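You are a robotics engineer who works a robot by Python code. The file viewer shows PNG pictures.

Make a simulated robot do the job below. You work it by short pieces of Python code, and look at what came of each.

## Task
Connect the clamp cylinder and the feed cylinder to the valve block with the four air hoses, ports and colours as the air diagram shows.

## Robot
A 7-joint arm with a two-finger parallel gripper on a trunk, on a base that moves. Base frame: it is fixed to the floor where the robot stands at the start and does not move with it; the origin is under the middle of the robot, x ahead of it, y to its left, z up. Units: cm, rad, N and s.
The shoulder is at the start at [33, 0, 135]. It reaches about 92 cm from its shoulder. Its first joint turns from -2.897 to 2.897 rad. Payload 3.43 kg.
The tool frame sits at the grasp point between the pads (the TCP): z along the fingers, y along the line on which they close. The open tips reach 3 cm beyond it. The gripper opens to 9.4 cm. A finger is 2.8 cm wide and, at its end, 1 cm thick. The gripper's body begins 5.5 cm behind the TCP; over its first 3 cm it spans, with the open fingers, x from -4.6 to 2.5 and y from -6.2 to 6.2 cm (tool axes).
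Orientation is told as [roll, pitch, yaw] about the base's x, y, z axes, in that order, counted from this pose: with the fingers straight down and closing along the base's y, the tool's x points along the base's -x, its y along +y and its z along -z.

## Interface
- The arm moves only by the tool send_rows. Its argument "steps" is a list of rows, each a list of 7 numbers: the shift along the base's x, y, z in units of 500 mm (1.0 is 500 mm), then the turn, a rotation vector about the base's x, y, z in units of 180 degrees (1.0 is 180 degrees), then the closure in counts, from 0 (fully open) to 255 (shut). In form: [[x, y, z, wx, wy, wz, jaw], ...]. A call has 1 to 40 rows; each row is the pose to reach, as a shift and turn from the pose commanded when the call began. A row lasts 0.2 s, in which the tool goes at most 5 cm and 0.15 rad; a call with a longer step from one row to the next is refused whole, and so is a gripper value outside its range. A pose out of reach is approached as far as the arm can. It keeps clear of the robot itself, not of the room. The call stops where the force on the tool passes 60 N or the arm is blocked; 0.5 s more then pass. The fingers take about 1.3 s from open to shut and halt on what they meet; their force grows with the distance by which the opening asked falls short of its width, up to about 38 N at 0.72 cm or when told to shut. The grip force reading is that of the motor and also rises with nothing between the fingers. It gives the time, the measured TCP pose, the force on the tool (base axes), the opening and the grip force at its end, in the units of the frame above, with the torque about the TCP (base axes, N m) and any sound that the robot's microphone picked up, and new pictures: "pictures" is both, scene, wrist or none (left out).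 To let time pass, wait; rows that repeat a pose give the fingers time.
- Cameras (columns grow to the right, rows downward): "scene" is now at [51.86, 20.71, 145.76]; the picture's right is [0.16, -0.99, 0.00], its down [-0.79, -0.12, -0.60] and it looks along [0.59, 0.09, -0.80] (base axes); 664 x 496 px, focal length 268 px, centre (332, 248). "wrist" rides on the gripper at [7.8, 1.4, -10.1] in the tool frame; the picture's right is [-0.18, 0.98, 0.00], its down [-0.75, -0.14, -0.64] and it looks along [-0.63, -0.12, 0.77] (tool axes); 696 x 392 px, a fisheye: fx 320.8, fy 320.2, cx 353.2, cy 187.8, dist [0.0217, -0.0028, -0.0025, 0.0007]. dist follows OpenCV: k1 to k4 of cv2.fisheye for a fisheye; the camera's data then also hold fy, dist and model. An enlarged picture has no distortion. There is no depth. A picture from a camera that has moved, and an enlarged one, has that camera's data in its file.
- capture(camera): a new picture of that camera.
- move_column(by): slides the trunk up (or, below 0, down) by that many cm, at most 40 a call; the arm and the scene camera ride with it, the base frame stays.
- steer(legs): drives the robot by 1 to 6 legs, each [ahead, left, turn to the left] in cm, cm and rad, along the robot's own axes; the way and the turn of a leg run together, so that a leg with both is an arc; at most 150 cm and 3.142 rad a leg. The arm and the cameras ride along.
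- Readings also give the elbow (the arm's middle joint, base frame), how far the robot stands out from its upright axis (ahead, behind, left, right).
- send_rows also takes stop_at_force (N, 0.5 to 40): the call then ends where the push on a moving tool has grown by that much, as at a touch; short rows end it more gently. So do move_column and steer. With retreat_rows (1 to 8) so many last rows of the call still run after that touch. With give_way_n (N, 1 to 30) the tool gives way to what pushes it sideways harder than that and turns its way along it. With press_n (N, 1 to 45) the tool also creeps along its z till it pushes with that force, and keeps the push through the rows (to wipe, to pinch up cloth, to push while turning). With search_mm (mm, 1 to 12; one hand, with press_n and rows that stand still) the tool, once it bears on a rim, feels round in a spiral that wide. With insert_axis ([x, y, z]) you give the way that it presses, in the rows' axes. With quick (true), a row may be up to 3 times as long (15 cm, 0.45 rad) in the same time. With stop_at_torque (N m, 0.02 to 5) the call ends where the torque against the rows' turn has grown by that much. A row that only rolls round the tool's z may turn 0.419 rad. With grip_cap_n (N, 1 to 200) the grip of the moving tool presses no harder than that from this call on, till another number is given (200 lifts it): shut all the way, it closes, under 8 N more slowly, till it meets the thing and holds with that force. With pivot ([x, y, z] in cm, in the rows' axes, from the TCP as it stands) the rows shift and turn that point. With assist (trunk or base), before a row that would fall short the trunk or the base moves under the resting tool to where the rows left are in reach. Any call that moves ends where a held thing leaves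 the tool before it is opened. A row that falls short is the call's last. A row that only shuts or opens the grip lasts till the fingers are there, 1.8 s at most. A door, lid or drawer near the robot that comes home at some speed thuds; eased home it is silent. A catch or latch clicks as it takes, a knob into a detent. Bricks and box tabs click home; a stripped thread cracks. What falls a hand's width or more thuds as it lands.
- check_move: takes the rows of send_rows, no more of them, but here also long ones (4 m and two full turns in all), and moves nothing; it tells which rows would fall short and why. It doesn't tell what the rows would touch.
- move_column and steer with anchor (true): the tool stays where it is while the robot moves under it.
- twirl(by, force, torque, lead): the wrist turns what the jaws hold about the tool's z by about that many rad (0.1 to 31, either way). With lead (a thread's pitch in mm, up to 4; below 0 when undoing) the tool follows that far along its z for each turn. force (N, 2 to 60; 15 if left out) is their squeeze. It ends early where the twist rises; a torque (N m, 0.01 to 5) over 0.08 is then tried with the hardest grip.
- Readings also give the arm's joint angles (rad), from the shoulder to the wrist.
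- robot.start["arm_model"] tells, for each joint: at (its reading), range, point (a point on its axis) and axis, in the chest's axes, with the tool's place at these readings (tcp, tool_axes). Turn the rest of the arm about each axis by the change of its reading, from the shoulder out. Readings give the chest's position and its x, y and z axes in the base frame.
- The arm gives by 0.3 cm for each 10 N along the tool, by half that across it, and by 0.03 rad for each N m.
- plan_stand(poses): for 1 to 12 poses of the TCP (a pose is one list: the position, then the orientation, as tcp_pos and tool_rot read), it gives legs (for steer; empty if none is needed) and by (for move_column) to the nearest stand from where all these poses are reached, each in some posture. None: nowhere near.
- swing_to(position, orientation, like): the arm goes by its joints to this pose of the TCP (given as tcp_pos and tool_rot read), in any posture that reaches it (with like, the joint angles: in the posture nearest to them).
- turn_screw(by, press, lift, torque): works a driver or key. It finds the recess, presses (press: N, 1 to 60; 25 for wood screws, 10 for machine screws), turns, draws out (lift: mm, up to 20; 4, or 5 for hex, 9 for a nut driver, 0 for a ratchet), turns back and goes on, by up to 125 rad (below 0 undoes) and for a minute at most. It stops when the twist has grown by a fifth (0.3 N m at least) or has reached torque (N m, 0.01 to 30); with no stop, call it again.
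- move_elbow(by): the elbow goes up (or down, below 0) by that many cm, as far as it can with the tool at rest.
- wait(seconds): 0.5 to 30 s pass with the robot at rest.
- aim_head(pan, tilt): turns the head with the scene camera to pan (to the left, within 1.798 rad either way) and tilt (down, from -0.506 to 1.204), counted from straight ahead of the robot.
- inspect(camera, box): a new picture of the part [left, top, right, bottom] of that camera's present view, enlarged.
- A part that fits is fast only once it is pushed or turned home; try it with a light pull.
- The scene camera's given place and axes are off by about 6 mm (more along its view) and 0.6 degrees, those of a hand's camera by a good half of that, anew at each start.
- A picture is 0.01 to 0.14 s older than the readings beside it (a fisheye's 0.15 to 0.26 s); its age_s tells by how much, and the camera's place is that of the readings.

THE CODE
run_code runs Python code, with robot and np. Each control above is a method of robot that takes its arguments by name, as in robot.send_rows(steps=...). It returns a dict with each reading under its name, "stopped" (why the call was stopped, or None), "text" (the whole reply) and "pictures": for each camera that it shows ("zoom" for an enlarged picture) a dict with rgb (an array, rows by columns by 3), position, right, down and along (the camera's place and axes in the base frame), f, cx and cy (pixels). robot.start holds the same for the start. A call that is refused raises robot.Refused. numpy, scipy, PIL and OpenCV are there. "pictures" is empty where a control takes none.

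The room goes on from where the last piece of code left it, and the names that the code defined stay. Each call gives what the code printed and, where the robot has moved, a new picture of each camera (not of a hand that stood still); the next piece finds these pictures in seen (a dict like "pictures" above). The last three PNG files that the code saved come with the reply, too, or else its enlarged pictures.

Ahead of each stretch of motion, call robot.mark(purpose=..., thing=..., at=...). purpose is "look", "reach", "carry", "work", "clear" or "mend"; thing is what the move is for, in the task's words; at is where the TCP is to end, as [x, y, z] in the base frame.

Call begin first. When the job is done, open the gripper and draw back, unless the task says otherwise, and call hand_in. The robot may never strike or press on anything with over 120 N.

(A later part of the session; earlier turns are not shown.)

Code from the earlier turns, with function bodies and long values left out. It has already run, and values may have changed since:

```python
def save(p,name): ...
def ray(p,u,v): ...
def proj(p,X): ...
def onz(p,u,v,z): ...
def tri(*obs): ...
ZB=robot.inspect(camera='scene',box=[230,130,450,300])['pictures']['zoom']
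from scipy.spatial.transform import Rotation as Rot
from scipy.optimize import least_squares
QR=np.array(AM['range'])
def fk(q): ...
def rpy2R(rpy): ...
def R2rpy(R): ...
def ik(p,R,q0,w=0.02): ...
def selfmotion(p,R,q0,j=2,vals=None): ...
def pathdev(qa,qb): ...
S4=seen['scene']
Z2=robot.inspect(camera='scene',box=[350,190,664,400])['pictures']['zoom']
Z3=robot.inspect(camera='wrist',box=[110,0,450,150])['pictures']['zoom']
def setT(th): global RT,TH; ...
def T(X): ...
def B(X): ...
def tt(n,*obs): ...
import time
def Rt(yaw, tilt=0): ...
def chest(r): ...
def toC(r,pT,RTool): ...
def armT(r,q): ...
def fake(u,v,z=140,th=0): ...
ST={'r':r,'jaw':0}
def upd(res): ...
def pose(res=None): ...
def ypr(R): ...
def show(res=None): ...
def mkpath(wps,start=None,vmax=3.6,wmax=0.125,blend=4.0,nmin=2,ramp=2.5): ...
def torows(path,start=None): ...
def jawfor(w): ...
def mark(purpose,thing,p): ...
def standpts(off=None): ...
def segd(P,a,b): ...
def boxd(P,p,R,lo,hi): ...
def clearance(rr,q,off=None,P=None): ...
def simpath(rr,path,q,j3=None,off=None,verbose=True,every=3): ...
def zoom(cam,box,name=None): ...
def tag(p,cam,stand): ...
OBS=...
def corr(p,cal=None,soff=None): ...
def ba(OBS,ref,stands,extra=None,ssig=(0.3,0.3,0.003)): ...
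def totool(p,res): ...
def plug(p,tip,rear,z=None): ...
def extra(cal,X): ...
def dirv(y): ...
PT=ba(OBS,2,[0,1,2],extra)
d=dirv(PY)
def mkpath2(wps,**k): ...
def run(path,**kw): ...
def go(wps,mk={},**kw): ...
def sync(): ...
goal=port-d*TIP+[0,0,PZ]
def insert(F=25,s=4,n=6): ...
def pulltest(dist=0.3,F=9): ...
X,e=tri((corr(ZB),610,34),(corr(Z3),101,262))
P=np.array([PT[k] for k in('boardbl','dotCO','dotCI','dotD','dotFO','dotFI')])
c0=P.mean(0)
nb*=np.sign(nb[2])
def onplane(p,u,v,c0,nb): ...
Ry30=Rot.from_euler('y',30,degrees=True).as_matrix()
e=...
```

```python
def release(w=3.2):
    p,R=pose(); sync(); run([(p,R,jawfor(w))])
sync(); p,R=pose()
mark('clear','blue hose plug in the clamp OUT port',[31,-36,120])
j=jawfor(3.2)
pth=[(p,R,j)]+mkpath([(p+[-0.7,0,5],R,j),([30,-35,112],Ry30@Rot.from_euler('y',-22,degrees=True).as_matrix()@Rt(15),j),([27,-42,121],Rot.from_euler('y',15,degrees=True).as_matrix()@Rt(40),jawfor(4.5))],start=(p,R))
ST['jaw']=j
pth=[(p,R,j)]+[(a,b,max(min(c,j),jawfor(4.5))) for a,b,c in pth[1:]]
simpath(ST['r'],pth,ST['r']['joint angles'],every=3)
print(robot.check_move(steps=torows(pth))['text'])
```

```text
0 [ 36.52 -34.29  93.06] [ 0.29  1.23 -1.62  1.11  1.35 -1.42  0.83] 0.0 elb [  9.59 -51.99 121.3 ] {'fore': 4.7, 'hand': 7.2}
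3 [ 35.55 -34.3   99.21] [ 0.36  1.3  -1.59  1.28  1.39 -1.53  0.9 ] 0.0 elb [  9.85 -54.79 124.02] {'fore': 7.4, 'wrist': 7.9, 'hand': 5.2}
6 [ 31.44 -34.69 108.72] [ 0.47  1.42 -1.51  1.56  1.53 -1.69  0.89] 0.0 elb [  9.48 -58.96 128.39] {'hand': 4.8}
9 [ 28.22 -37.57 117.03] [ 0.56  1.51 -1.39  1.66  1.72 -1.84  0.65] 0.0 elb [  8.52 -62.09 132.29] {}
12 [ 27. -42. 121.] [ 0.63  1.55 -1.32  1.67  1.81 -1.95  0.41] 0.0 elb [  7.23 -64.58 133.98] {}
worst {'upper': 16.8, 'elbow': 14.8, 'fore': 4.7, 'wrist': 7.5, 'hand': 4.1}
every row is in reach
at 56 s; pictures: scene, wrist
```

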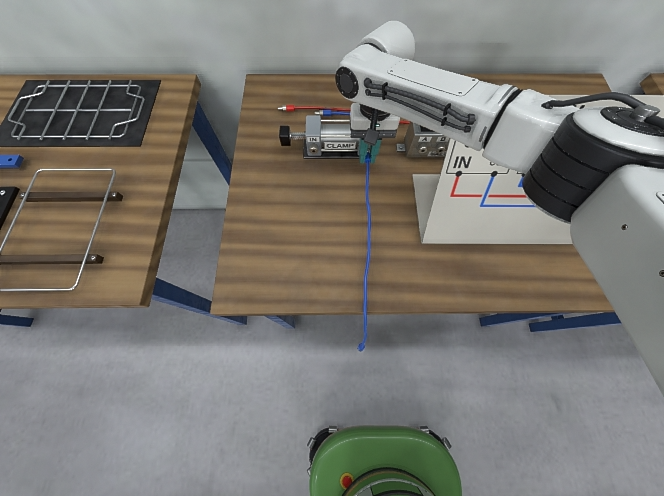

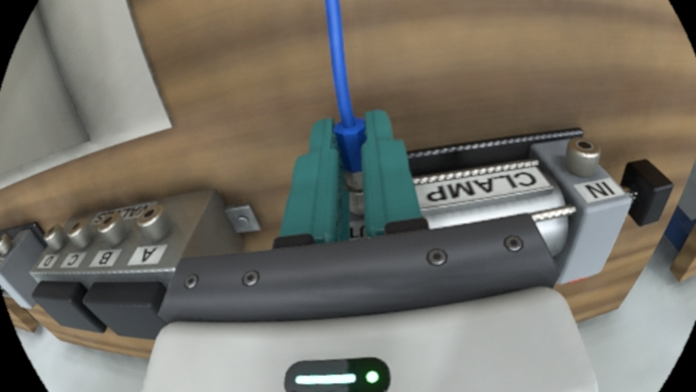

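```python
run(pth); show()
up=np.array([0.5,0,0.866]); top=np.array([30.5,-67.5,112.4])+0.15*np.array([0.866,0,-0.5]); RS=Ry30@Rt(90.1)
mark('reach','air diagram stand, to draw it clear of the ports',top-2.3*up)
upd(robot.steer(legs=[[9,-5,0]])); sync(); show()
pth=mkpath2([([35.5,-62,120.5],Rot.from_euler('y',27,degrees=True).as_matrix()@Rt(82),ST['jaw']),(top+5.5*up,RS,ST['jaw'])])
simpath(ST['r'],pth,ST['r']['joint angles'],every=3)
c=robot.check_move(steps=torows(pth,ST['cmd']))['text']; print(c)
if 'every row is in reach' in c:
    run(pth,pictures='both'); show()
    A23=tag(zoom('wrist',[230,20,470,220],'a.png'),'wrist',3)
```

```text
tcp [ 26.81 -42.07 121.01] ypr [ 41.31 -11.92   9.63] F [ 0.05  0.61 -0.8 ] M [-0.02 -0.03  0.02] w 4.77 0.2 
  q [ 0.65  1.75 -1.52  1.66  1.98 -1.75  0.34] elbow [  6.56 -64.44 140.32] sh [-24.96 -45.53 133.92] stopped None
   ["joints allow a turn about the tool's z of: [2.793, -3.316]"]
tcp [ 35.94 -47.16 120.99] ypr [ 41.08 -11.8    9.68] F [ 0.94 -0.34 -0.1 ] M [ 0.    0.04 -0.01] w 4.49 0.0 
  q [ 0.65  1.75 -1.52  1.66  1.98 -1.75  0.34] elbow [ 15.44 -69.65 140.59] sh [-15.81 -50.71 133.77] stopped None
0 [ 35.94 -47.55 120.99] [ 0.65  1.74 -1.52  1.65  1.98 -1.76  0.31] 0.0 elb [ 15.43 -69.97 140.27] {}
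3 [ 35.87 -53.05 120.91] [ 0.72  1.69 -1.48  1.58  1.99 -1.87 -0.08] 0.0 elb [ 14.23 -72.21 138.69] {}
6 [ 35.6  -60.16 120.62] [ 0.78  1.67 -1.49  1.47  1.98 -1.99 -0.56] 0.0 elb [ 12.98 -74.01 137.86] {}
9 [ 33.61 -67.   117.47] [ 0.87  1.67 -1.6   1.45  1.97 -1.99 -0.92] 0.0 elb [ 10.81 -76.56 137.25] {}
10 [ 33.38 -67.5  117.09] [ 0.88  1.66 -1.6   1.45  1.96 -1.99 -0.94] 0.0 elb [ 10.59 -76.8  137.04] {}
worst {'upper': 24.9, 'elbow': 22.9, 'fore': 20.0, 'wrist': 11.1, 'hand': 11.6}
every row is in reach
tcp [ 33.17 -67.45 117.15] ypr [89.95  0.11 29.74] F [ 0.12 -0.34 -0.2 ] M [ 0.03 -0.02  0.01] w 4.49 0.0 
  q [ 0.85  1.82 -1.8   1.44  2.12 -1.83 -1.03] elbow [ 10.53 -75.26 141.92] sh [-15.9  -50.62 133.68] stopped None
   ["joints allow a turn about the tool's z of: [2.618, -1.92]"]
at 65 s; pictures: scene, wrist, a.png
```

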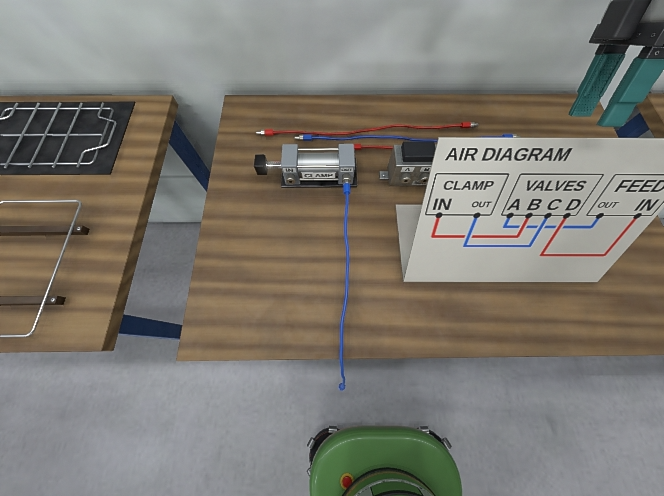

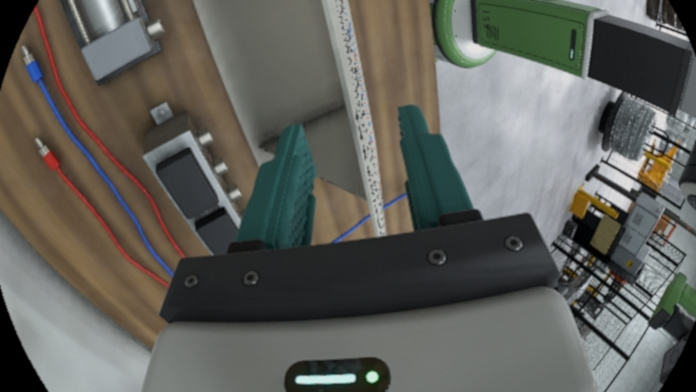

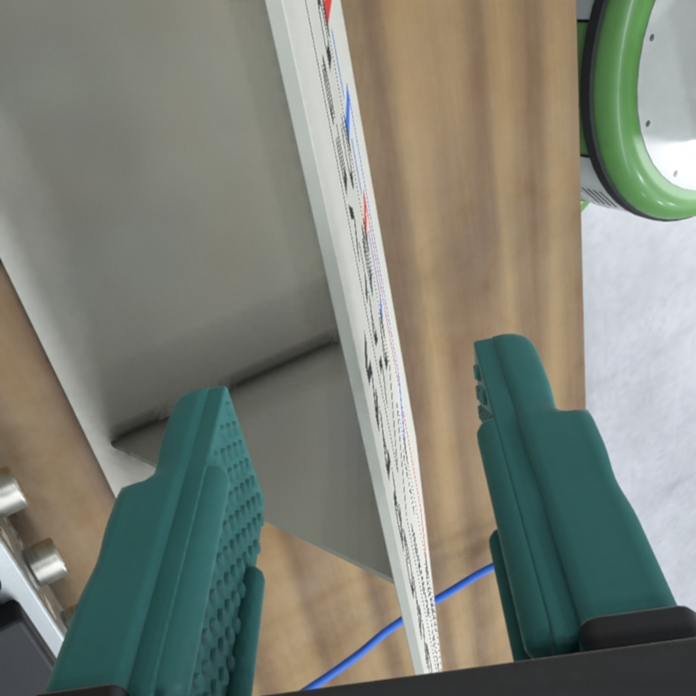

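```python
S8=tag(ST['r']['pictures']['scene'],'scene',3)
q=totool(corr(A23),ST['r']); e=[onz(q,*x,5.5) for x in ((265,0),(281,0),(417,672),(428,672))]; print(np.array(e))
yb=np.mean([x[1] for x in e]); p,R=pose(); g=p+R@np.array([0,yb,7.8]); print(yb,g,top-2.3*up)
go([(g,RS,jawfor(2.6))],mk=dict(vmax=2.5)); show()
run([(g,RS,255)]); show()
```

```text
[[  6.88  -0.25   5.5 ]
 [  6.83   0.01   5.5 ]
 [-10.01  -0.16   5.5 ]
 [-10.07   0.16   5.5 ]]
-0.062329184204255705 [ 29.36 -67.44 110.35] [ 29.48 -67.5  110.33]
tcp [ 29.39 -67.25 110.46] ypr [90.47 -0.06 29.91] F [ 0.17 -0.15 -0.7 ] M [-0.05  0.02 -0.01] w 2.68 0.0 
  q [ 0.93  1.76 -1.88  1.63  2.05 -1.69 -0.96] elbow [  8.76 -77.94 139.54] sh [-15.84 -50.59 133.64] stopped None
   ["joints allow a turn about the tool's z of: [3.316, -2.094]"]
tcp [ 29.3  -67.43 110.25] ypr [90.47 -0.11 29.91] F [ 0.36 -0.2  -0.7 ] M [-0.04  0.02 -0.02] w 0.74 37.9 
  q [ 0.93  1.76 -1.88  1.63  2.05 -1.69 -0.97] elbow [  8.81 -78.13 139.43] sh [-15.84 -50.58 133.64] stopped None
   ["joints allow a turn about the tool's z of: [3.491, -2.094]"]
at 67 s; pictures: scene, wrist
```

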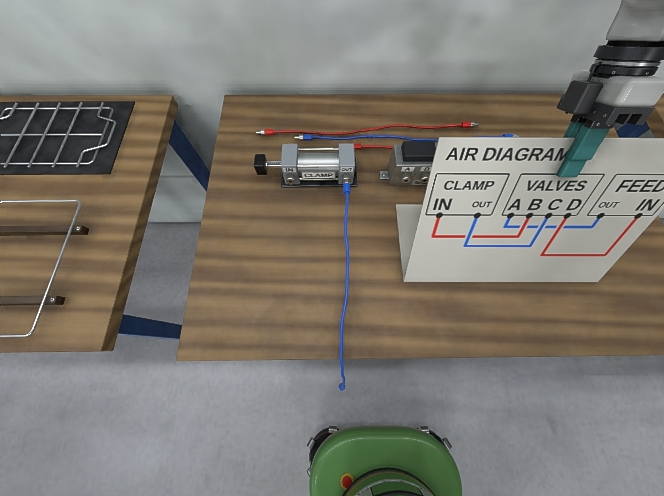

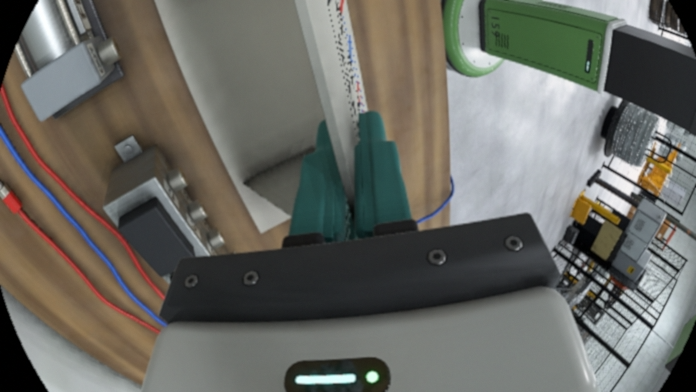

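```python
G0=pose(); mark('carry','air diagram stand, clear of the ports',G0[0]+[-14,-4,0])
p,R=ST['cmd']
run([(p+[0,0,z],R,255) for z in (0.08,0.16,0.25,0.35,0.45,0.55,0.7,0.85,1.0,1.2,1.2,1.2)],stop_at_force=12,pictures='both'); show()
A24=tag(zoom('scene',[385,190,505,295],'a.png'),'scene',3)
```

```text
tcp [ 29.42 -67.6  111.59] ypr [89.78 -0.   29.85] F [ 0.02 -0.32 -2.6 ] M [-0.01 -0.12  0.02] w 0.73 38.1 
  q [ 0.94  1.77 -1.86  1.63  2.07 -1.71 -0.96] elbow [  8.52 -77.97 139.79] sh [-15.83 -50.6  133.64] stopped None
   ['mean force: [0.57, -0.19, -2.48]', "joints allow a turn about the tool's z of: [2.967, -2.094]"]
at 70 s; pictures: scene, wrist, a.png
```

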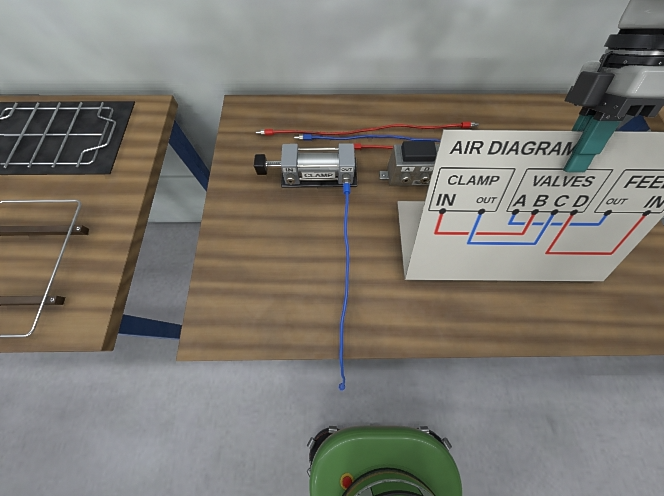

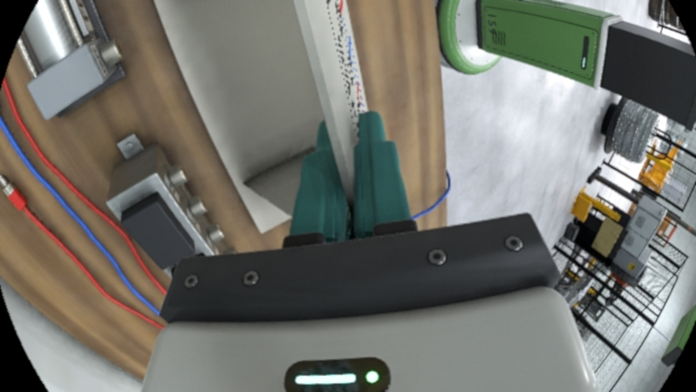

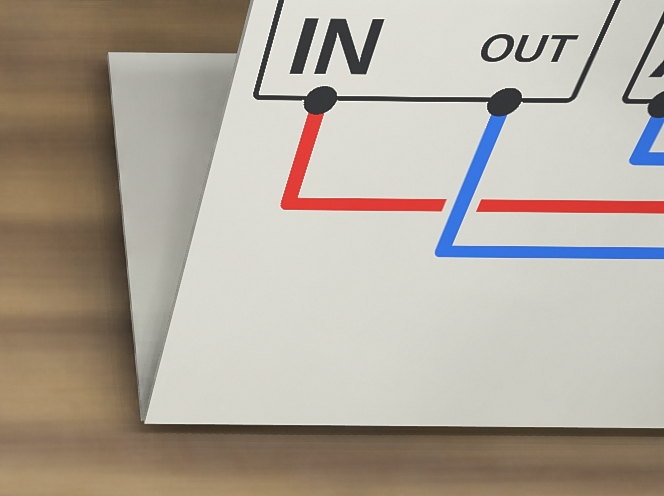

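```python
p,R=ST['cmd']; park=G0[0]+np.array([-14.0,-3.0,0])
go([(park+[1.0,0.2,1.2],R,255),(park+[0,0,0.5],R,255)],mk=dict(vmax=1.8,ramp=3)); show()
run([(park+[0,0,z],R,255) for z in (0.35,0.2,0.1,0.0,-0.1,-0.2,-0.3)],stop_at_force=2.5,pictures='both'); show()
```

```text
tcp [ 15.31 -70.35 110.58] ypr [89.84 -0.11 30.19] F [-0.07  0.53 -3.5 ] M [ 0.02 -0.13 -0.02] w 0.73 38.1 
  q [ 1.28  1.86 -1.88  2.12  2.03 -1.56 -0.87] elbow [ -2.37 -83.98 143.06] sh [-15.84 -50.59 133.69] stopped None
   ["joints allow a turn about the tool's z of: [1.745, -2.269]"]
tcp [ 15.29 -70.59 110.29] ypr [89.84 -0.23 30.08] F [-0.92  0.03 -2.2 ] M [-0.06 -0.13  0.  ] w 0.73 38.1 
  q [ 1.28  1.85 -1.89  2.12  2.02 -1.55 -0.87] elbow [ -2.38 -83.9  142.81] sh [-15.84 -50.59 133.68] stopped stopped in row 7: the force on the tool changed by as much as was asked; the commanded pose now lies on the row's line, as far along as the tool got
   ["joints allow a turn about the tool's z of: [1.92, -2.269]", "stopped in row 7: the force on the tool changed by as much as was asked; the commanded pose now lies on the row's line, as far along as the tool got"]
at 75 s; pictures: scene, wrist
```

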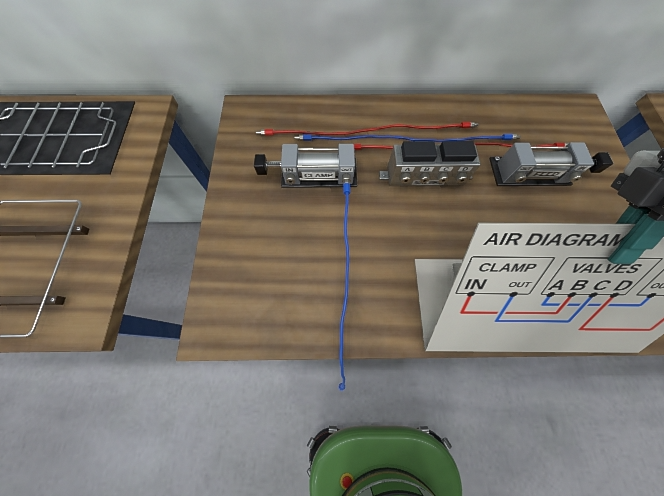

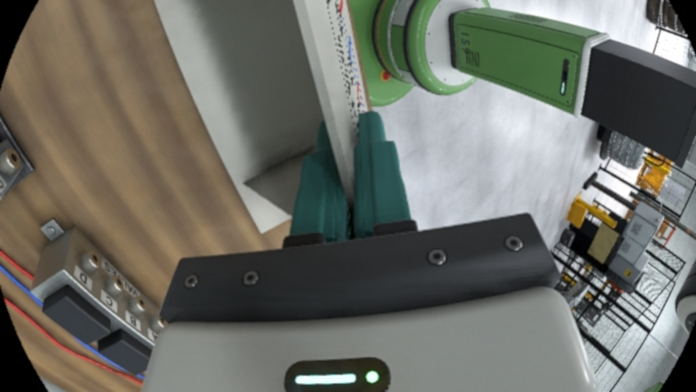

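```python
G1=pose(); STAND=G1[0][:2]-G0[0][:2]; print(STAND)
B1=tag(zoom('scene',[385,135,485,200],'a.png'),'scene',3)
B2=tag(zoom('scene',[490,130,615,200],'b.png'),'scene',3)
mark('clear','air diagram stand',G1[0]+8*up)
sync(); p,R=pose(); j=jawfor(4.0); run([(p,R,j)])
go([(p+8.5*up,R,j)],mk=dict(vmax=3),pictures='both'); show()
B3=tag(zoom('scene',[312,350,372,400],'c.png'),'scene',3)
```

```text
[-14.01  -3.15]
tcp [ 19.52 -70.59 117.65] ypr [90.24 -0.06 30.02] F [-1.12 -0.33 -0.5 ] M [-0.    0.03 -0.04] w 4.05 0.1 
  q [ 1.23  1.93 -1.76  1.98  2.16 -1.69 -0.93] elbow [ -0.73 -82.05 146.23] sh [-15.89 -50.52 133.87] stopped None
   ["joints allow a turn about the tool's z of: [0.873, -2.094]"]
at 77 s; pictures: scene, wrist, a.png, b.png, c.png
```

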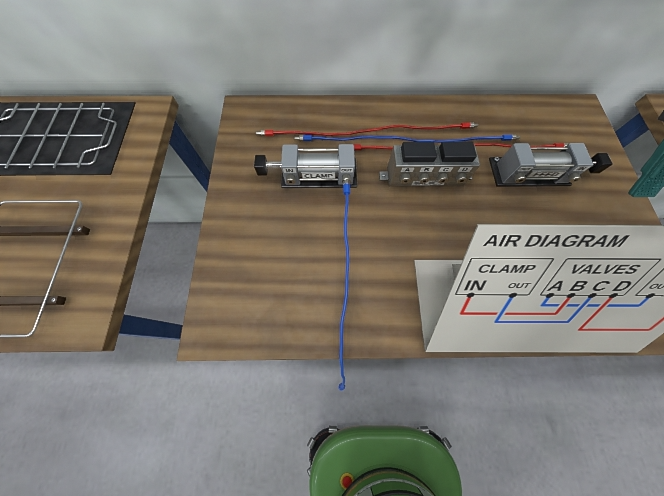

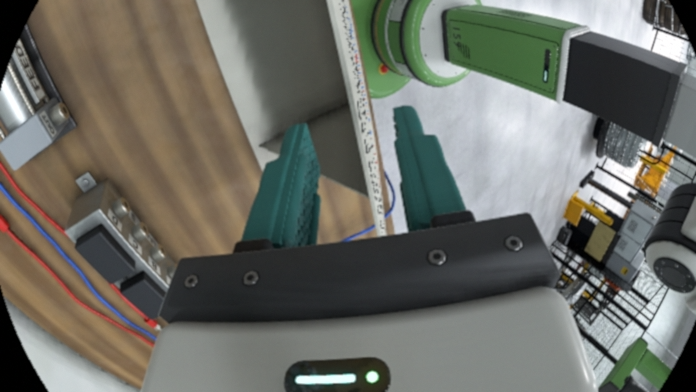

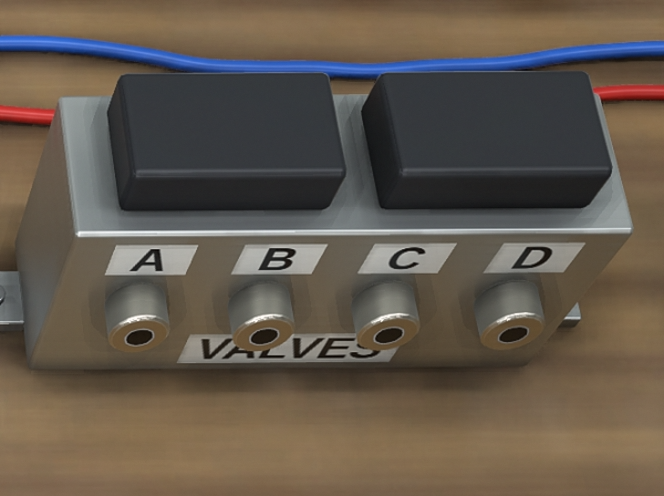

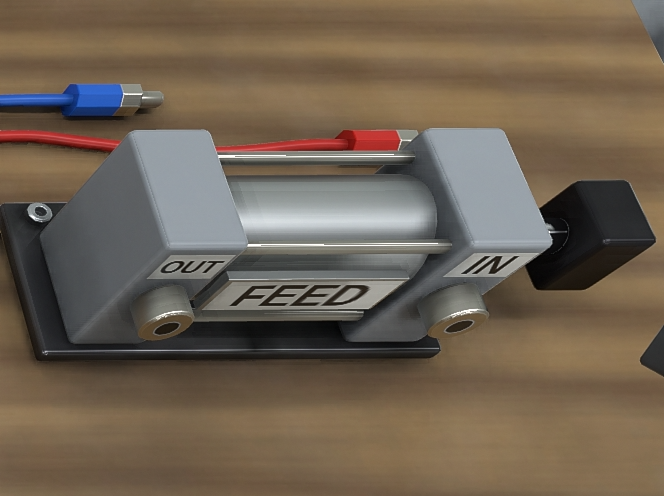

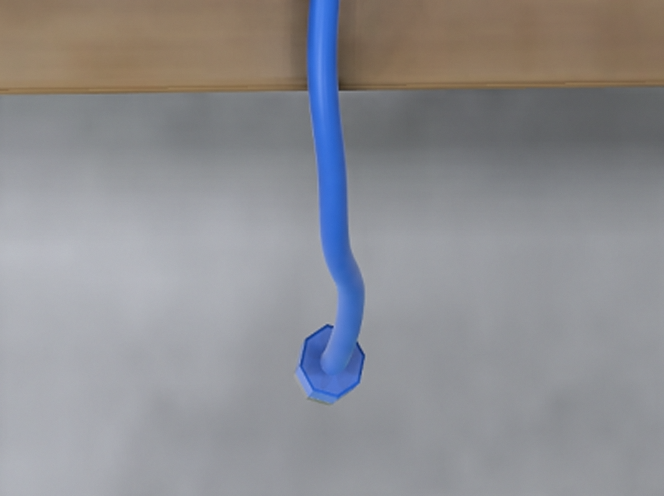

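```python
OBS['A'].append((B1,139,337)); OBS['B'].append((B1,263,336)); OBS['C'].append((B1,387.5,335.5)); OBS['D'].append((B1,512,334.5))
OBS['FO'].append((B2,166,328)); OBS['FI']=[(B2,458,326),(Z3,329,337)]
OBS['b1R'].append((B2,163,98)); OBS['vFL'].append((B1,77,233)); OBS['vFR'].append((B1,634,230)); OBS['vBL'].append((B1,60,97))
PT=ba(OBS,2,[0,1,2,3],extra)
c=corr(B3); o,dd=ray(c,332.5,362); print(B3['f']); 
for px in (64,66,68):
    depth=1.62*B3['f']/px; X=o+dd*depth/(dd@c['along']); print(T(X),RT.T@dd)
print(T(onz(c,323,89,86.05)))
B4=tag(zoom('wrist',[360,150,430,240],'a.png'),'wrist',3)
```

```text
scene rot deg [ 0.12  0.05 -0.28] t [ 0.01 -0.24 -0.12]
wrist rot deg [0.02 0.16 0.51] t [-0.22  0.   -0.47]
sd [0.15 0.16 0.12] [0.19 0.19 0.15] [0.09 0.1  0.08] [0.04 0.08 0.09]
{0: array([-0.16,  0.04, -0.01]), 1: array([-0.13, -0.01, -0.03]), 3: array([-0.02,  0.  ,  0.06])}
b2tip [ 11.34 -44.37  86.66] [0.05, 0.11, 0.04, 0.05, 0.04]
boardbl [ 15.47 -46.6   86.53] [0.15, 0.06, 0.08, 0.01, 0.01]
dotCO [ 23.86 -56.67 100.95] [0.04, 0.03, 0.03, 0.03]
dotCI [ 23.85 -49.94 101.01] [0.04, 0.03, 0.03, 0.02]
dotD [ 23.89 -72.54 100.99] [0.37, 0.02, 0.01, 0.05]
dotFO [ 23.89 -78.42 101.01] [0.12, 0.06, 0.04, 0.04]
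dotFI [ 23.9  -85.09 100.9 ] [0.08, 0.02, 0.02]
vFL [ 40.21 -45.43  93.82] [0.05, 0.05, 0.04, 0.06]
vFR [ 40.39 -64.17  93.97] [0.04, 0.01, 0.02]
vBL [ 45.96 -45.35  93.87] [0.01, 0.03, 0.02, 0.01]
vBR [ 46.21 -64.15  93.82] [0.0, 0.0]
r1R [ 59.45 -71.13  86.82] [0.05, 0.03]
r2L [ 51.74 -34.03  86.81] [0.01, 0.02]
r2R [ 52.47 -94.63  86.81] [0.04, 0.09]
b1R [ 55.32 -81.62  86.81] [0.03, 0.05, 0.05]
b1L [ 54.62 -20.98  86.81] [0.04, 0.02, 0.01]
footRL [ 34.68 -46.56  86.24] [0.06, 0.02, 0.0]
CI [ 38.19 -21.43  90.36] [0.01, 0.02, 0.06, 0.02]
CO [ 38.39 -34.37  90.42] [0.09, 0.04, 0.03, 0.04, 0.06]
A [ 38.55 -48.29  90.38] [0.04, 0.05, 0.03, 0.01, 0.01]
b2rear [ 11.37 -48.97  86.88] [0.05, 0.03, 0.06, 0.09]
B [ 38.6  -52.67  90.39] [0.01, 0.01, 0.01, 0.02]
C [ 38.64 -57.03  90.43] [0.01, 0.03, 0.02]
D [ 38.69 -61.37  90.44] [0.0, 0.01, 0.01]
FO [ 38.91 -75.21  90.48] [0.08, 0.03, 0.03]
FI [ 39.21 -88.16  90.33] [0.06, 0.12]
2659.3
[ -6.7  -33.87  67.68] [-0.11 -0.04 -0.99]
[ -6.46 -33.79  69.96] [-0.11 -0.04 -0.99]
[ -6.23 -33.71  72.11] [-0.11 -0.04 -0.99]
[  0.07 -33.05  86.05]
at 77 s; pictures: a.png
```

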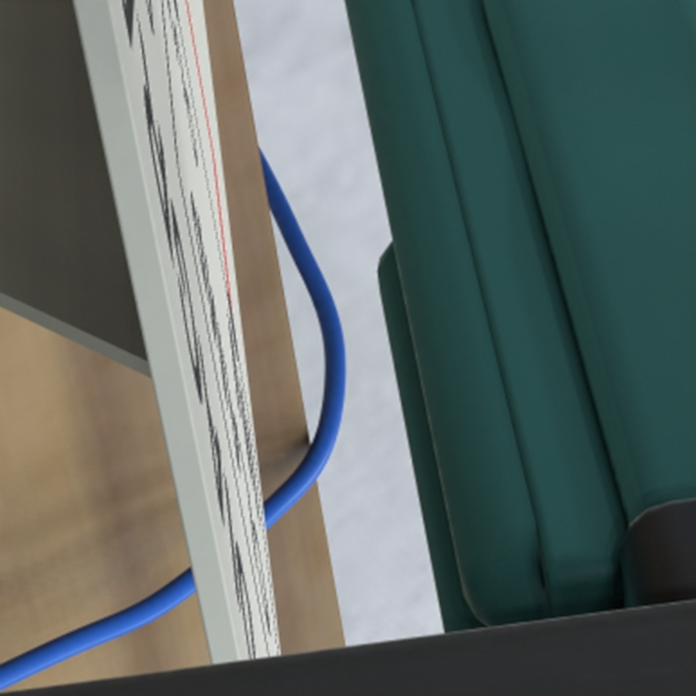

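```python
def Rside(t,phi):
    t=np.array(t,float); t/=np.linalg.norm(t); z=dirv(phi); z=z-t*(z@t); z/=np.linalg.norm(z); return np.array([t,np.cross(z,t),z]).T
t0=np.array([-0.25,0.03,-0.97]); pc0=np.array([-6.7,-33.7,70.])
qn=np.array(ST['r']['joint angles'])
for sh in ((-28,-50,115),(-33,-50,112),(-33,-45,105)):
  for phi in (45,70):
    Rg=Rside(t0,phi); g=pc0-2.25*Rg[:,2]; rr=fake(*sh); p,R=pose()
    st=(p+[sh[0]+15.9,sh[1]+50.5,0],R)
    print('==',sh,phi)
    q1=qn.copy()
    # reach with the trunk still high, then sink
    rr0=fake(sh[0],sh[1],134); dz=134-sh[2]
    pre=g-9*Rg[:,2]
    pth=mkpath([(pre+[0,0,dz+6],Rot.from_rotvec(0.3*Rot.from_matrix(R@Rg.T).as_rotvec()).as_matrix()@Rg,0),(pre+[0,0,dz],Rg,0),(g+[0,0,dz],Rg,0)],start=st)
    q1=simpath(rr0,pth,q1,every=6)
```

```text
== (-28, -50, 115) 45
0 [  7.03 -69.58 117.39] [ 1.23  1.92 -1.76  1.99  2.16 -1.67 -0.92] 0.0 elb [-13.   -81.87 146.21] {'hand': 7.0}
6 [ -3.93 -55.32 109.71] [ 1.25  2.14 -2.04  2.55  2.22 -0.72 -0.7 ] 0.22 elb [-14.73 -79.39 152.72] {}
12 [-13.69 -42.62  99.45] [ 1.22  1.64 -2.55  2.55  2.84  0.09 -1.74] 4.4 elb [-13.38 -84.28 133.36] {}
18 [-14.31 -41.81  90.86] [ 2.37  1.04 -2.55  2.22  2.2  -0.8  -1.59] 8.69 elb [-48.22 -72.7  112.42] {}
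22 [ -8.22 -35.32  89.34] [ 1.65  0.99 -2.55  2.19  2.84 -0.02 -2.1 ] 6.25 elb [-28.38 -79.34 111.02] {'hand': 5.7}
worst {'upper': 30.8, 'elbow': 28.8, 'fore': 11.7, 'wrist': 8.6, 'hand': 5.0}
== (-28, -50, 115) 70
0 [  7.06 -69.57 117.33] [ 1.23  1.92 -1.76  1.99  2.16 -1.67 -0.92] 0.0 elb [-12.94 -81.87 146.13] {'hand': 6.9}
6 [ -3.03 -54.97 108.04] [ 1.42  1.7  -1.84  2.48  2.02 -1.14 -0.58] 0.0 elb [-19.02 -85.99 137.74] {}
12 [-10.38 -44.32  95.98] [ 1.31  1.56 -2.53  2.45  2.52 -0.12 -1.54] 0.0 elb [-16.44 -85.27 130.58] {}
18 [ -8.38 -38.52  89.16] [ 1.75  0.99 -2.55  2.02  2.69 -0.56 -2.02] 1.02 elb [-31.11 -79.11 110.94] {'wrist': 7.5, 'hand': 5.1}
20 [ -7.44 -35.82  89.12] [ 1.63  0.96 -2.55  2.    2.84 -0.47 -2.15] 0.69 elb [-27.74 -78.73 110.26] {'wrist': 7.5, 'hand': 5.4}
worst {'upper': 30.6, 'elbow': 28.6, 'fore': 8.0, 'wrist': 7.4, 'hand': 5.1}
== (-33, -50, 112) 45
0 [  2.09 -69.53 117.41] [ 1.23  1.92 -1.76  1.99  2.16 -1.67 -0.92] 0.0 elb [-17.96 -81.86 146.2 ] {}
6 [ -7.25 -53.75 110.14] [ 1.3   2.05 -1.95  2.55  2.14 -0.76 -0.58] 0.0 elb [-20.55 -81.37 149.84] {}
12 [-14.22 -41.96 100.73] [ 1.26  1.61 -2.47  2.55  2.84  0.15 -1.7 ] 3.27 elb [-19.26 -84.62 132.51] {}
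18 [-12.54 -39.92  92.92] [ 1.83  1.1  -2.55  2.28  2.84 -0.11 -2.09] 4.23 elb [-38.95 -81.1  114.34] {}
21 [ -8.22 -35.32  92.34] [ 1.76  0.93 -2.55  2.24  2.84  0.05 -2.15] 2.16 elb [-36.19 -77.85 109.44] {}
worst {'upper': 34.7, 'elbow': 32.7, 'fore': 17.1, 'wrist': 12.3, 'hand': 8.9}
== (-33, -50, 112) 70
0 [  2.14 -69.54 117.36] [ 1.23  1.92 -1.76  1.99  2.16 -1.67 -0.92] 0.0 elb [-17.88 -81.85 146.12] {}
6 [ -5.52 -54.12 108.9 ] [ 1.38  1.69 -1.8   2.42  2.07 -1.14 -0.59] 0.0 elb [-22.38 -85.54 137.7 ] {}
12 [-10.39 -44.31  98.47] [ 1.42  1.51 -2.38  2.47  2.1  -0.26 -1.07] 0.0 elb [-25.02 -86.05 128.93] {}
18 [ -8.34 -38.41  92.15] [ 1.89  0.9  -2.46  2.14  2.28 -0.56 -1.58] 0.0 elb [-39.24 -76.59 108.64] {'hand': 6.8}
20 [ -7.44 -35.82  92.12] [ 1.82  0.86 -2.46  2.14  2.24 -0.48 -1.54] 0.0 elb [-37.16 -76.09 107.72] {'hand': 6.8}
worst {'upper': 36.9, 'elbow': 34.9, 'fore': 14.0, 'wrist': 9.4, 'hand': 6.8}
== (-33, -45, 105) 45
0 [  2.02 -64.54 117.53] [ 1.24  1.93 -1.75  1.99  2.16 -1.67 -0.92] 0.0 elb [-18.08 -76.89 146.28] {}
6 [ -8.99 -49.22 112.95] [ 1.39  2.14 -1.9   2.55  2.41 -0.71 -0.81] 1.1 elb [-23.93 -75.7  153.13] {}
12 [-14.31 -41.81 106.25] [ 1.62  1.68 -2.34  2.55  2.84 -0.2  -1.73] 4.43 elb [-32.17 -82.25 135.47] {}
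18 [-10.13 -37.35  99.53] [ 1.98  1.16 -2.55  2.45  2.84 -0.03 -2.09] 0.07 elb [-43.98 -75.93 116.32] {}
20 [ -8.22 -35.32  99.34] [ 1.9   1.09 -2.52  2.44  2.84  0.05 -2.09] 0.0 elb [-41.11 -75.59 114.31] {}
worst {'upper': 42.8, 'elbow': 40.8, 'fore': 21.6, 'wrist': 12.4, 'hand': 9.0}
== (-33, -45, 105) 70
0 [  2.08 -64.54 117.48] [ 1.24  1.92 -1.76  1.99  2.16 -1.67 -0.92] 0.0 elb [-18.   -76.88 146.19] {}
6 [ -7.05 -49.73 111.63] [ 1.51  1.7  -1.73  2.47  2.17 -1.11 -0.66] 0.0 elb [-27.19 -81.59 138.21] {}
12 [-10.39 -44.31 103.75] [ 1.7   1.52 -2.2   2.45  2.45 -0.53 -1.34] 0.0 elb [-34.66 -82.02 129.88] {}
18 [ -7.66 -36.46  99.13] [ 1.8   1.09 -2.34  2.29  2.45 -0.48 -1.56] 0.0 elb [-37.64 -76.42 114.5 ] {}
19 [ -7.44 -35.82  99.12] [ 1.78  1.08 -2.34  2.3   2.45 -0.45 -1.55] 0.0 elb [-37.   -76.38 114.29] {}
worst {'upper': 41.4, 'elbow': 39.4, 'fore': 17.4, 'wrist': 12.3, 'hand': 8.9}
at 77 s; pictures: none, as the robot has not moved
```

```python
import itertools
out=[]
t_=time.time()
for su,sv,sz,phi in itertools.product((-32,-40,-48),(-35,-50,-62),(92,104,116),(0,30,60,90)):
    Rg=Rside(t0,phi); g=pc0-2.25*Rg[:,2]; rr=fake(su,sv,sz); pc,Rc=toC(rr,g,Rg)
    for seed in ([1.3,0.9,-1.2,2.0,0.6,-1.2,0.],[1.3,1.1,-2.0,2.0,2.3,-1.0,-1.5]):
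        def f(q):
            a,b,_=fk(q); return np.r_[a-pc,20*Rot.from_matrix(b@Rc.T).as_rotvec(),0.03*(q-np.array([1.0,1.1,-1.4,1.8,1.2,-1.2,0]))*[1,1,1,1,0.7,3,0.3]]
        s=least_squares(f,seed,bounds=(QR[:,0]+.1,QR[:,1]-.1),max_nfev=40); q=s.x
        if np.linalg.norm(s.fun[:6])<0.1: out.append((np.linalg.norm(s.fun[6:])/0.03,(su,sv,sz,phi),q,armT(rr,q)[3]))
out.sort(key=lambda x:x[0]); seenk=set()
for o in out:
    if o[1] in seenk: continue
    seenk.add(o[1]); print(round(o[0],2),*o[1:])
    if len(seenk)>24: break
print(time.time()-t_)
```

```text
0.9 (-48, -50, 92, 90) [ 1.24  0.54 -1.37  2.08  1.98 -1.17 -0.74] [-38.26 -67.35  60.51]
0.96 (-48, -50, 104, 90) [ 1.3   0.52 -1.56  1.81  2.05 -1.19 -1.1 ] [-39.54 -66.79  71.84]
0.96 (-48, -62, 92, 90) [ 0.86  0.36 -1.2   2.1   1.65 -1.1  -0.62] [-36.04 -70.66  57.8 ]
0.97 (-48, -62, 104, 90) [ 0.99  0.29 -1.35  1.83  1.75 -1.13 -0.99] [-38.73 -69.5   68.71]
1.07 (-48, -35, 92, 90) [ 1.43  0.88 -1.45  1.87  2.43 -1.27 -1.04] [-40.41 -63.09  68.73]
1.11 (-48, -50, 116, 90) [ 1.13  0.51 -1.54  1.38  2.17 -1.25 -1.48] [-36.83 -64.95  83.76]
1.13 (-48, -62, 116, 90) [ 0.82  0.33 -1.28  1.41  1.94 -1.14 -1.39] [-36.62 -68.97  81.22]
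1.18 (-48, -35, 104, 90) [ 1.38  0.85 -1.63  1.58  2.46 -1.33 -1.36] [-39.12 -61.57  79.44]
1.22 (-40, -50, 92, 90) [ 1.64  0.54 -1.74  2.33  1.95 -1.13 -0.71] [-37.6  -68.6   59.81]
1.23 (-40, -62, 92, 90) [ 1.44  0.29 -1.8   2.34  1.55 -1.09 -0.56] [-35.07 -71.27  56.26]
1.25 (-40, -35, 92, 90) [ 1.71  0.9  -1.63  2.1   2.45 -1.24 -1.04] [-40.18 -64.1   68.72]
1.27 (-40, -50, 116, 90) [ 1.54  0.54 -1.97  1.64  2.16 -1.16 -1.48] [-36.02 -67.76  83.49]
1.27 (-48, -35, 92, 60) [ 1.87  0.48 -1.59  2.33  1.7  -1.15 -0.54] [-49.43 -52.52  59.15]
1.27 (-40, -50, 104, 90) [ 1.69  0.57 -1.95  2.04  2.04 -1.12 -1.1 ] [-38.72 -69.08  72.02]
1.29 (-40, -35, 104, 90) [ 1.65  0.89 -1.85  1.82  2.46 -1.27 -1.38] [-38.61 -63.42  79.94]
1.34 (-40, -62, 116, 90) [ 1.49  0.31 -1.98  1.67  1.9  -1.06 -1.36] [-35.8  -71.54  80.23]
1.39 (-40, -62, 104, 90) [ 1.61  0.34 -2.04  2.07  1.72 -1.02 -0.96] [-37.06 -72.99  68.52]
1.4 (-48, -62, 92, 60) [ 0.92 -0.11 -1.27  2.4   0.78 -1.15 -0.37] [-46.94 -57.49  55.03]
1.43 (-48, -35, 104, 60) [ 2.02  0.49 -1.86  2.08  1.78 -1.09 -0.92] [-51.91 -51.48  70.81]
1.43 (-48, -35, 116, 60) [ 1.95  0.45 -1.89  1.72  1.89 -1.1  -1.29] [-50.35 -50.42  82.16]
1.44 (-40, -35, 116, 90) [ 1.48  0.81 -1.92  1.41  2.49 -1.37 -1.69] [-34.23 -60.45  89.41]
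1.49 (-32, -35, 104, 90) [ 1.86  0.99 -2.06  2.    2.49 -1.23 -1.46] [-37.36 -64.81  82.28]
1.51 (-32, -35, 92, 90) [ 1.94  1.   -1.82  2.28  2.51 -1.21 -1.12] [-39.87 -65.    71.33]
1.54 (-48, -35, 116, 90) [ 1.17  0.77 -1.63  1.12  2.47 -1.47 -1.68] [-34.67 -57.19  89.21]
1.54 (-32, -35, 116, 90) [ 1.7   0.89 -2.16  1.61  2.51 -1.3  -1.76] [-32.51 -62.66  91.03]
31.09518265724182
at 77 s; pictures: none, as the robot has not moved
```

```python
EDGE=np.array([[u,v,z] for u in (0,4,10) for z in (82.3,86) for v in np.arange(-110,1,1.5)])
_sp=standpts
def allpts(): return np.vstack([standpts(),EDGE])
def simpath(rr,path,q,j3=None,off=None,verbose=True,every=3,P=None):
    worst={}; q=np.array(q,float); P=allpts() if P is None else P
    for i,(p,R,j) in enumerate(path):
        pc,Rc=toC(rr,p,R)
        if j3 is None: q,e=ik(pc,Rc,q)
        else: (q,e),=selfmotion(pc,Rc,q,2,[j3])
        cl=clearance(rr,q,P=P)
        for k,v in cl.items(): worst[k]=min(worst.get(k,99),round(float(v),1))
        if verbose and (i%every==0 or i==len(path)-1 or e>0.2): print(i,p,q,round(e,2),'elb',armT(rr,q)[3],{k:round(float(v),1) for k,v in cl.items() if v<8})
    print('worst',worst); return q
def mixR(Ra,Rb,s): return Rot.from_rotvec(s*Rot.from_matrix(Rb@Ra.T).as_rotvec()).as_matrix()@Ra
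Rg=Rside(t0,82); g=pc0-2.25*Rg[:,2]; p,R=pose(); st=(p+[-25,0,0],R); pre=g-9*Rg[:,2]+[-4,0,0]
pth=mkpath([([-12,-60,104],mixR(R,Rg,0.45),0),(pre+[0,0,18],Rg,0)],start=st)
q1=simpath(fake(-40.9,-50.5,134),pth,qn,every=4)
rr=fake(-40.9,-50.5,116)
q1=simpath(rr,mkpath([(g,Rg,0)],start=(pre,Rg)),q1)
print('lift')
pl=np.array([-9,-37,84.])
pth=mkpath([(pl,mixR(Rg,Rt(100),0.6),255)],start=(g,Rg)); q1=simpath(rr,pth,q1)
print('after column +19, base +22')
st=(pl+[22,0,19],pth[-1][1]); rr=fake(-18.9,-50.5,135)
pth=mkpath([([20,-38,104],Rt(115),255),([27,-47,101],Rt(160),255),([31.5,-57,95],Rt(180.8),255),([36.7,-57,92.7],Rt(180.8),255)],start=st); q1=simpath(rr,pth,q1)
```

```text
0 [ -5.78 -70.27 117.2 ] [ 1.24  1.92 -1.76  1.98  2.16 -1.67 -0.93] 0.0 elb [-25.94 -82.5  145.92] {}
4 [-10.67 -64.21 109.11] [ 1.43  1.69 -1.79  2.15  2.18 -1.38 -0.91] 0.0 elb [-32.15 -86.56 137.57] {}
8 [-12.1  -56.81 100.35] [ 1.57  1.34 -1.94  2.15  2.15 -1.13 -1.05] 0.0 elb [-37.52 -86.36 124.4 ] {}
12 [-12.24 -48.71  91.82] [ 1.73  0.93 -2.11  1.94  2.21 -1.05 -1.37] 0.0 elb [-42.35 -79.27 110.35] {'hand': 6.5}
15 [-12.25 -44.84  88.06] [ 1.82  0.73 -2.17  1.76  2.28 -1.11 -1.57] 0.0 elb [-43.68 -73.71 104.98] {'hand': 5.7}
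worst {'upper': 41.1, 'elbow': 39.1, 'fore': 10.4, 'wrist': 8.4, 'hand': 5.7}
0 [-11.96 -44.35  70.05] [ 1.81  0.72 -2.17  1.76  2.28 -1.1  -1.57] 0.0 elb [-43.4  -73.53  86.81] {}
3 [ -8.18 -37.91  70.02] [ 1.66  0.62 -2.11  1.74  2.19 -0.99 -1.5 ] 0.0 elb [-39.51 -70.6   84.66] {'fore': 6.0, 'wrist': 6.0}
5 [ -7.01 -35.93  70.01] [ 1.6   0.58 -2.07  1.73  2.16 -0.96 -1.47] 0.0 elb [-38.28 -69.47  84.04] {'fore': 5.1, 'wrist': 5.1}
worst {'upper': 31.8, 'elbow': 29.8, 'fore': 5.1, 'wrist': 5.1, 'hand': 8.8}
lift
0 [ -7.06 -35.95  70.34] [ 1.6   0.6  -2.08  1.76  2.15 -0.94 -1.45] 0.0 elb [-38.15 -70.04  84.4 ] {'fore': 4.7, 'wrist': 4.7}
3 [ -7.66 -36.28  74.57] [ 1.45  0.85 -2.11  2.07  1.83 -0.72 -1.06] 0.0 elb [-34.6  -76.62  90.19] {'fore': 5.4, 'wrist': 3.5, 'hand': 0.6}
6 [ -8.35 -36.65  79.45] [ 1.32  1.03 -2.07  2.33  1.35 -0.8  -0.53] 0.0 elb [-30.17 -79.55  95.28] {'wrist': 2.8, 'hand': 0.4}
9 [ -8.95 -36.98  83.67] [ 1.16  1.16 -1.96  2.47  1.2  -1.04 -0.23] 0.0 elb [-24.49 -79.81  99.87] {'wrist': 5.0, 'hand': 1.4}
10 [ -9. -37.  84.] [ 1.15  1.17 -1.95  2.48  1.2  -1.05 -0.21] 0.0 elb [-23.97 -79.75 100.32] {'wrist': 5.3, 'hand': 1.5}
worst {'upper': 21.4, 'elbow': 19.4, 'fore': 4.1, 'wrist': 2.8, 'hand': 0.0}
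after column +19, base +22
0 [ 13.22 -37.   103.09] [ 1.13  1.18 -1.94  2.48  1.2  -1.07 -0.21] 0.0 elb [ -1.34 -79.6  119.74] {'fore': 7.7, 'wrist': 0.8, 'hand': 0.0}
3 [ 16.04 -37.21 103.81] [ 0.92  1.33 -1.86  2.4   1.27 -1.21 -0.25] 0.0 elb [  5.64 -76.74 125.11] {'wrist': 3.5, 'hand': 0.0}
6 [ 19.27 -37.82 104.  ] [ 0.72  1.47 -1.86  2.3   1.31 -1.36 -0.34] 0.0 elb [ 11.13 -72.02 130.19] {'wrist': 6.3, 'hand': 2.5}
9 [ 22.42 -39.82 103.55] [ 0.7   1.52 -1.89  2.22  1.34 -1.35 -0.73] 0.0 elb [ 11.7  -71.54 132.06] {'wrist': 6.1, 'hand': 3.2}
12 [ 25.55 -44.58 101.93] [ 0.77  1.54 -1.94  2.13  1.35 -1.28 -1.24] 0.0 elb [ 10.22 -73.63 132.73] {'fore': 6.9, 'wrist': 4.7, 'hand': 1.2}
15 [ 28.67 -52.01  98.77] [ 0.85  1.54 -2.01  1.99  1.35 -1.18 -1.76] 0.0 elb [  7.97 -76.18 132.41] {'fore': 4.3, 'wrist': 4.3, 'hand': 5.6}
18 [ 34.13 -57.    93.64] [ 0.81  1.47 -2.06  1.69  1.4  -1.1  -2.21] 0.0 elb [  8.91 -74.69 129.52] {'fore': 4.4, 'wrist': 6.9}
20 [ 36.7 -57.   92.7] [ 0.74  1.44 -2.04  1.56  1.43 -1.1  -2.28] 0.0 elb [ 10.22 -72.82 128.51] {'fore': 5.1}
worst {'upper': 11.1, 'elbow': 9.1, 'fore': 3.7, 'wrist': 0.8, 'hand': 0.0}
at 77 s; pictures: none, as the robot has not moved
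```

```python
mark('reach','hanging plug of the blue hose',g)
upd(robot.steer(legs=[[-25,0,0]])); sync(); show(); S9=tag(ST['r']['pictures']['scene'],'scene',4)
B5=tag(zoom('scene',[310,250,400,320],'c.png'),'scene',4)
p,R=pose(); j=jawfor(5)
pth=mkpath2([([-12,-60,104],mixR(R,Rg,0.45),j),(pre+[0,0,18],Rg,j)])
c=robot.check_move(steps=torows(pth,ST['cmd']))['text']; print(c)
if 'every row is in reach' in c:
    run(pth); show()
    upd(robot.move_column(by=-18)); sync(); show()
    B6=tag(zoom('wrist',[230,20,470,220],'a.png'),'wrist',4)
```

```text
tcp [ -5.37 -70.6  117.5 ] ypr [90.01 -0.11 30.02] F [ 0.56  0.17 -0.2 ] M [-0.    0.03 -0.02] w 4.05 0.0 
  q [ 1.22  1.93 -1.76  1.98  2.16 -1.69 -0.93] elbow [-25.56 -82.31 146.37] sh [-40.68 -50.61 133.89] stopped None
every row is in reach
tcp [-12.23 -44.83  88.13] ypr [-7.16 75.52 89.21] F [ 0.48 -0.12  0.  ] M [-0.    0.03 -0.03] w 5.0 0.1 
  q [ 1.83  0.73 -2.18  1.77  2.28 -1.1  -1.57] elbow [-43.85 -73.87 104.82] sh [-40.65 -50.62 133.87] stopped None
   ["joints allow a turn about the tool's z of: [4.887, -1.571]"]
tcp [-12.26 -44.81  70.22] ypr [-6.59 75.63 88.75] F [ 0.73  0.02 -0.3 ] M [0.02 0.   0.02] w 5.0 0.1 
  q [ 1.83  0.74 -2.18  1.78  2.28 -1.1  -1.57] elbow [-43.76 -73.97  86.94] sh [-40.75 -50.73 116.04] stopped None
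at 86 s; pictures: scene, wrist, c.png, a.png
```

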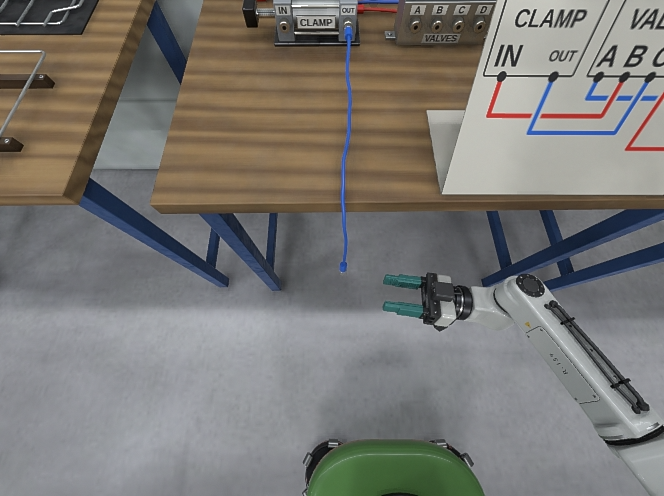

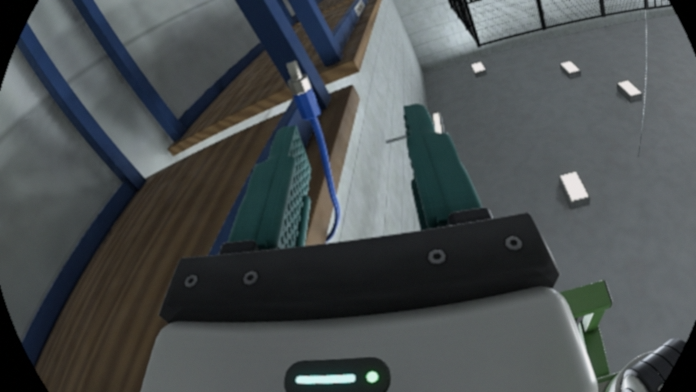

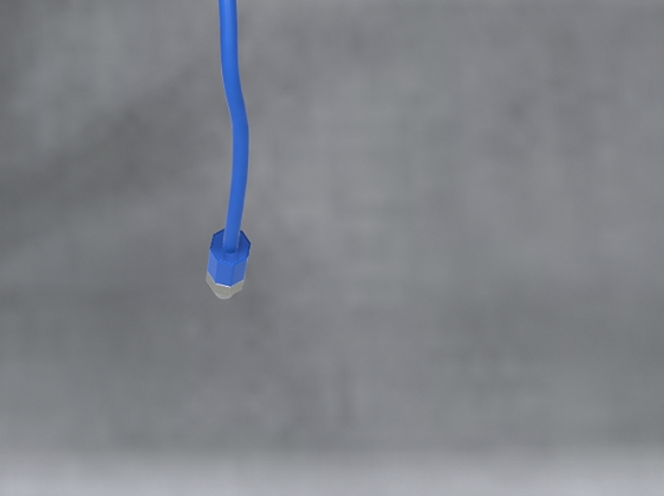

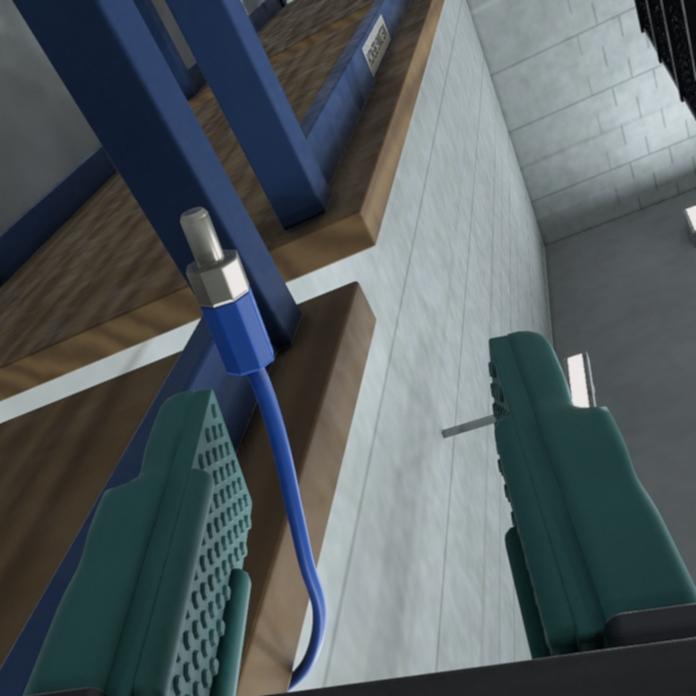

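```python
B7=tag(zoom('wrist',[272,55,337,125],'a.png'),'wrist',4)
B8=tag(zoom('scene',[323,250,363,280],'b.png'),'scene',4)
```

```text
at 86 s; pictures: a.png, b.png
```

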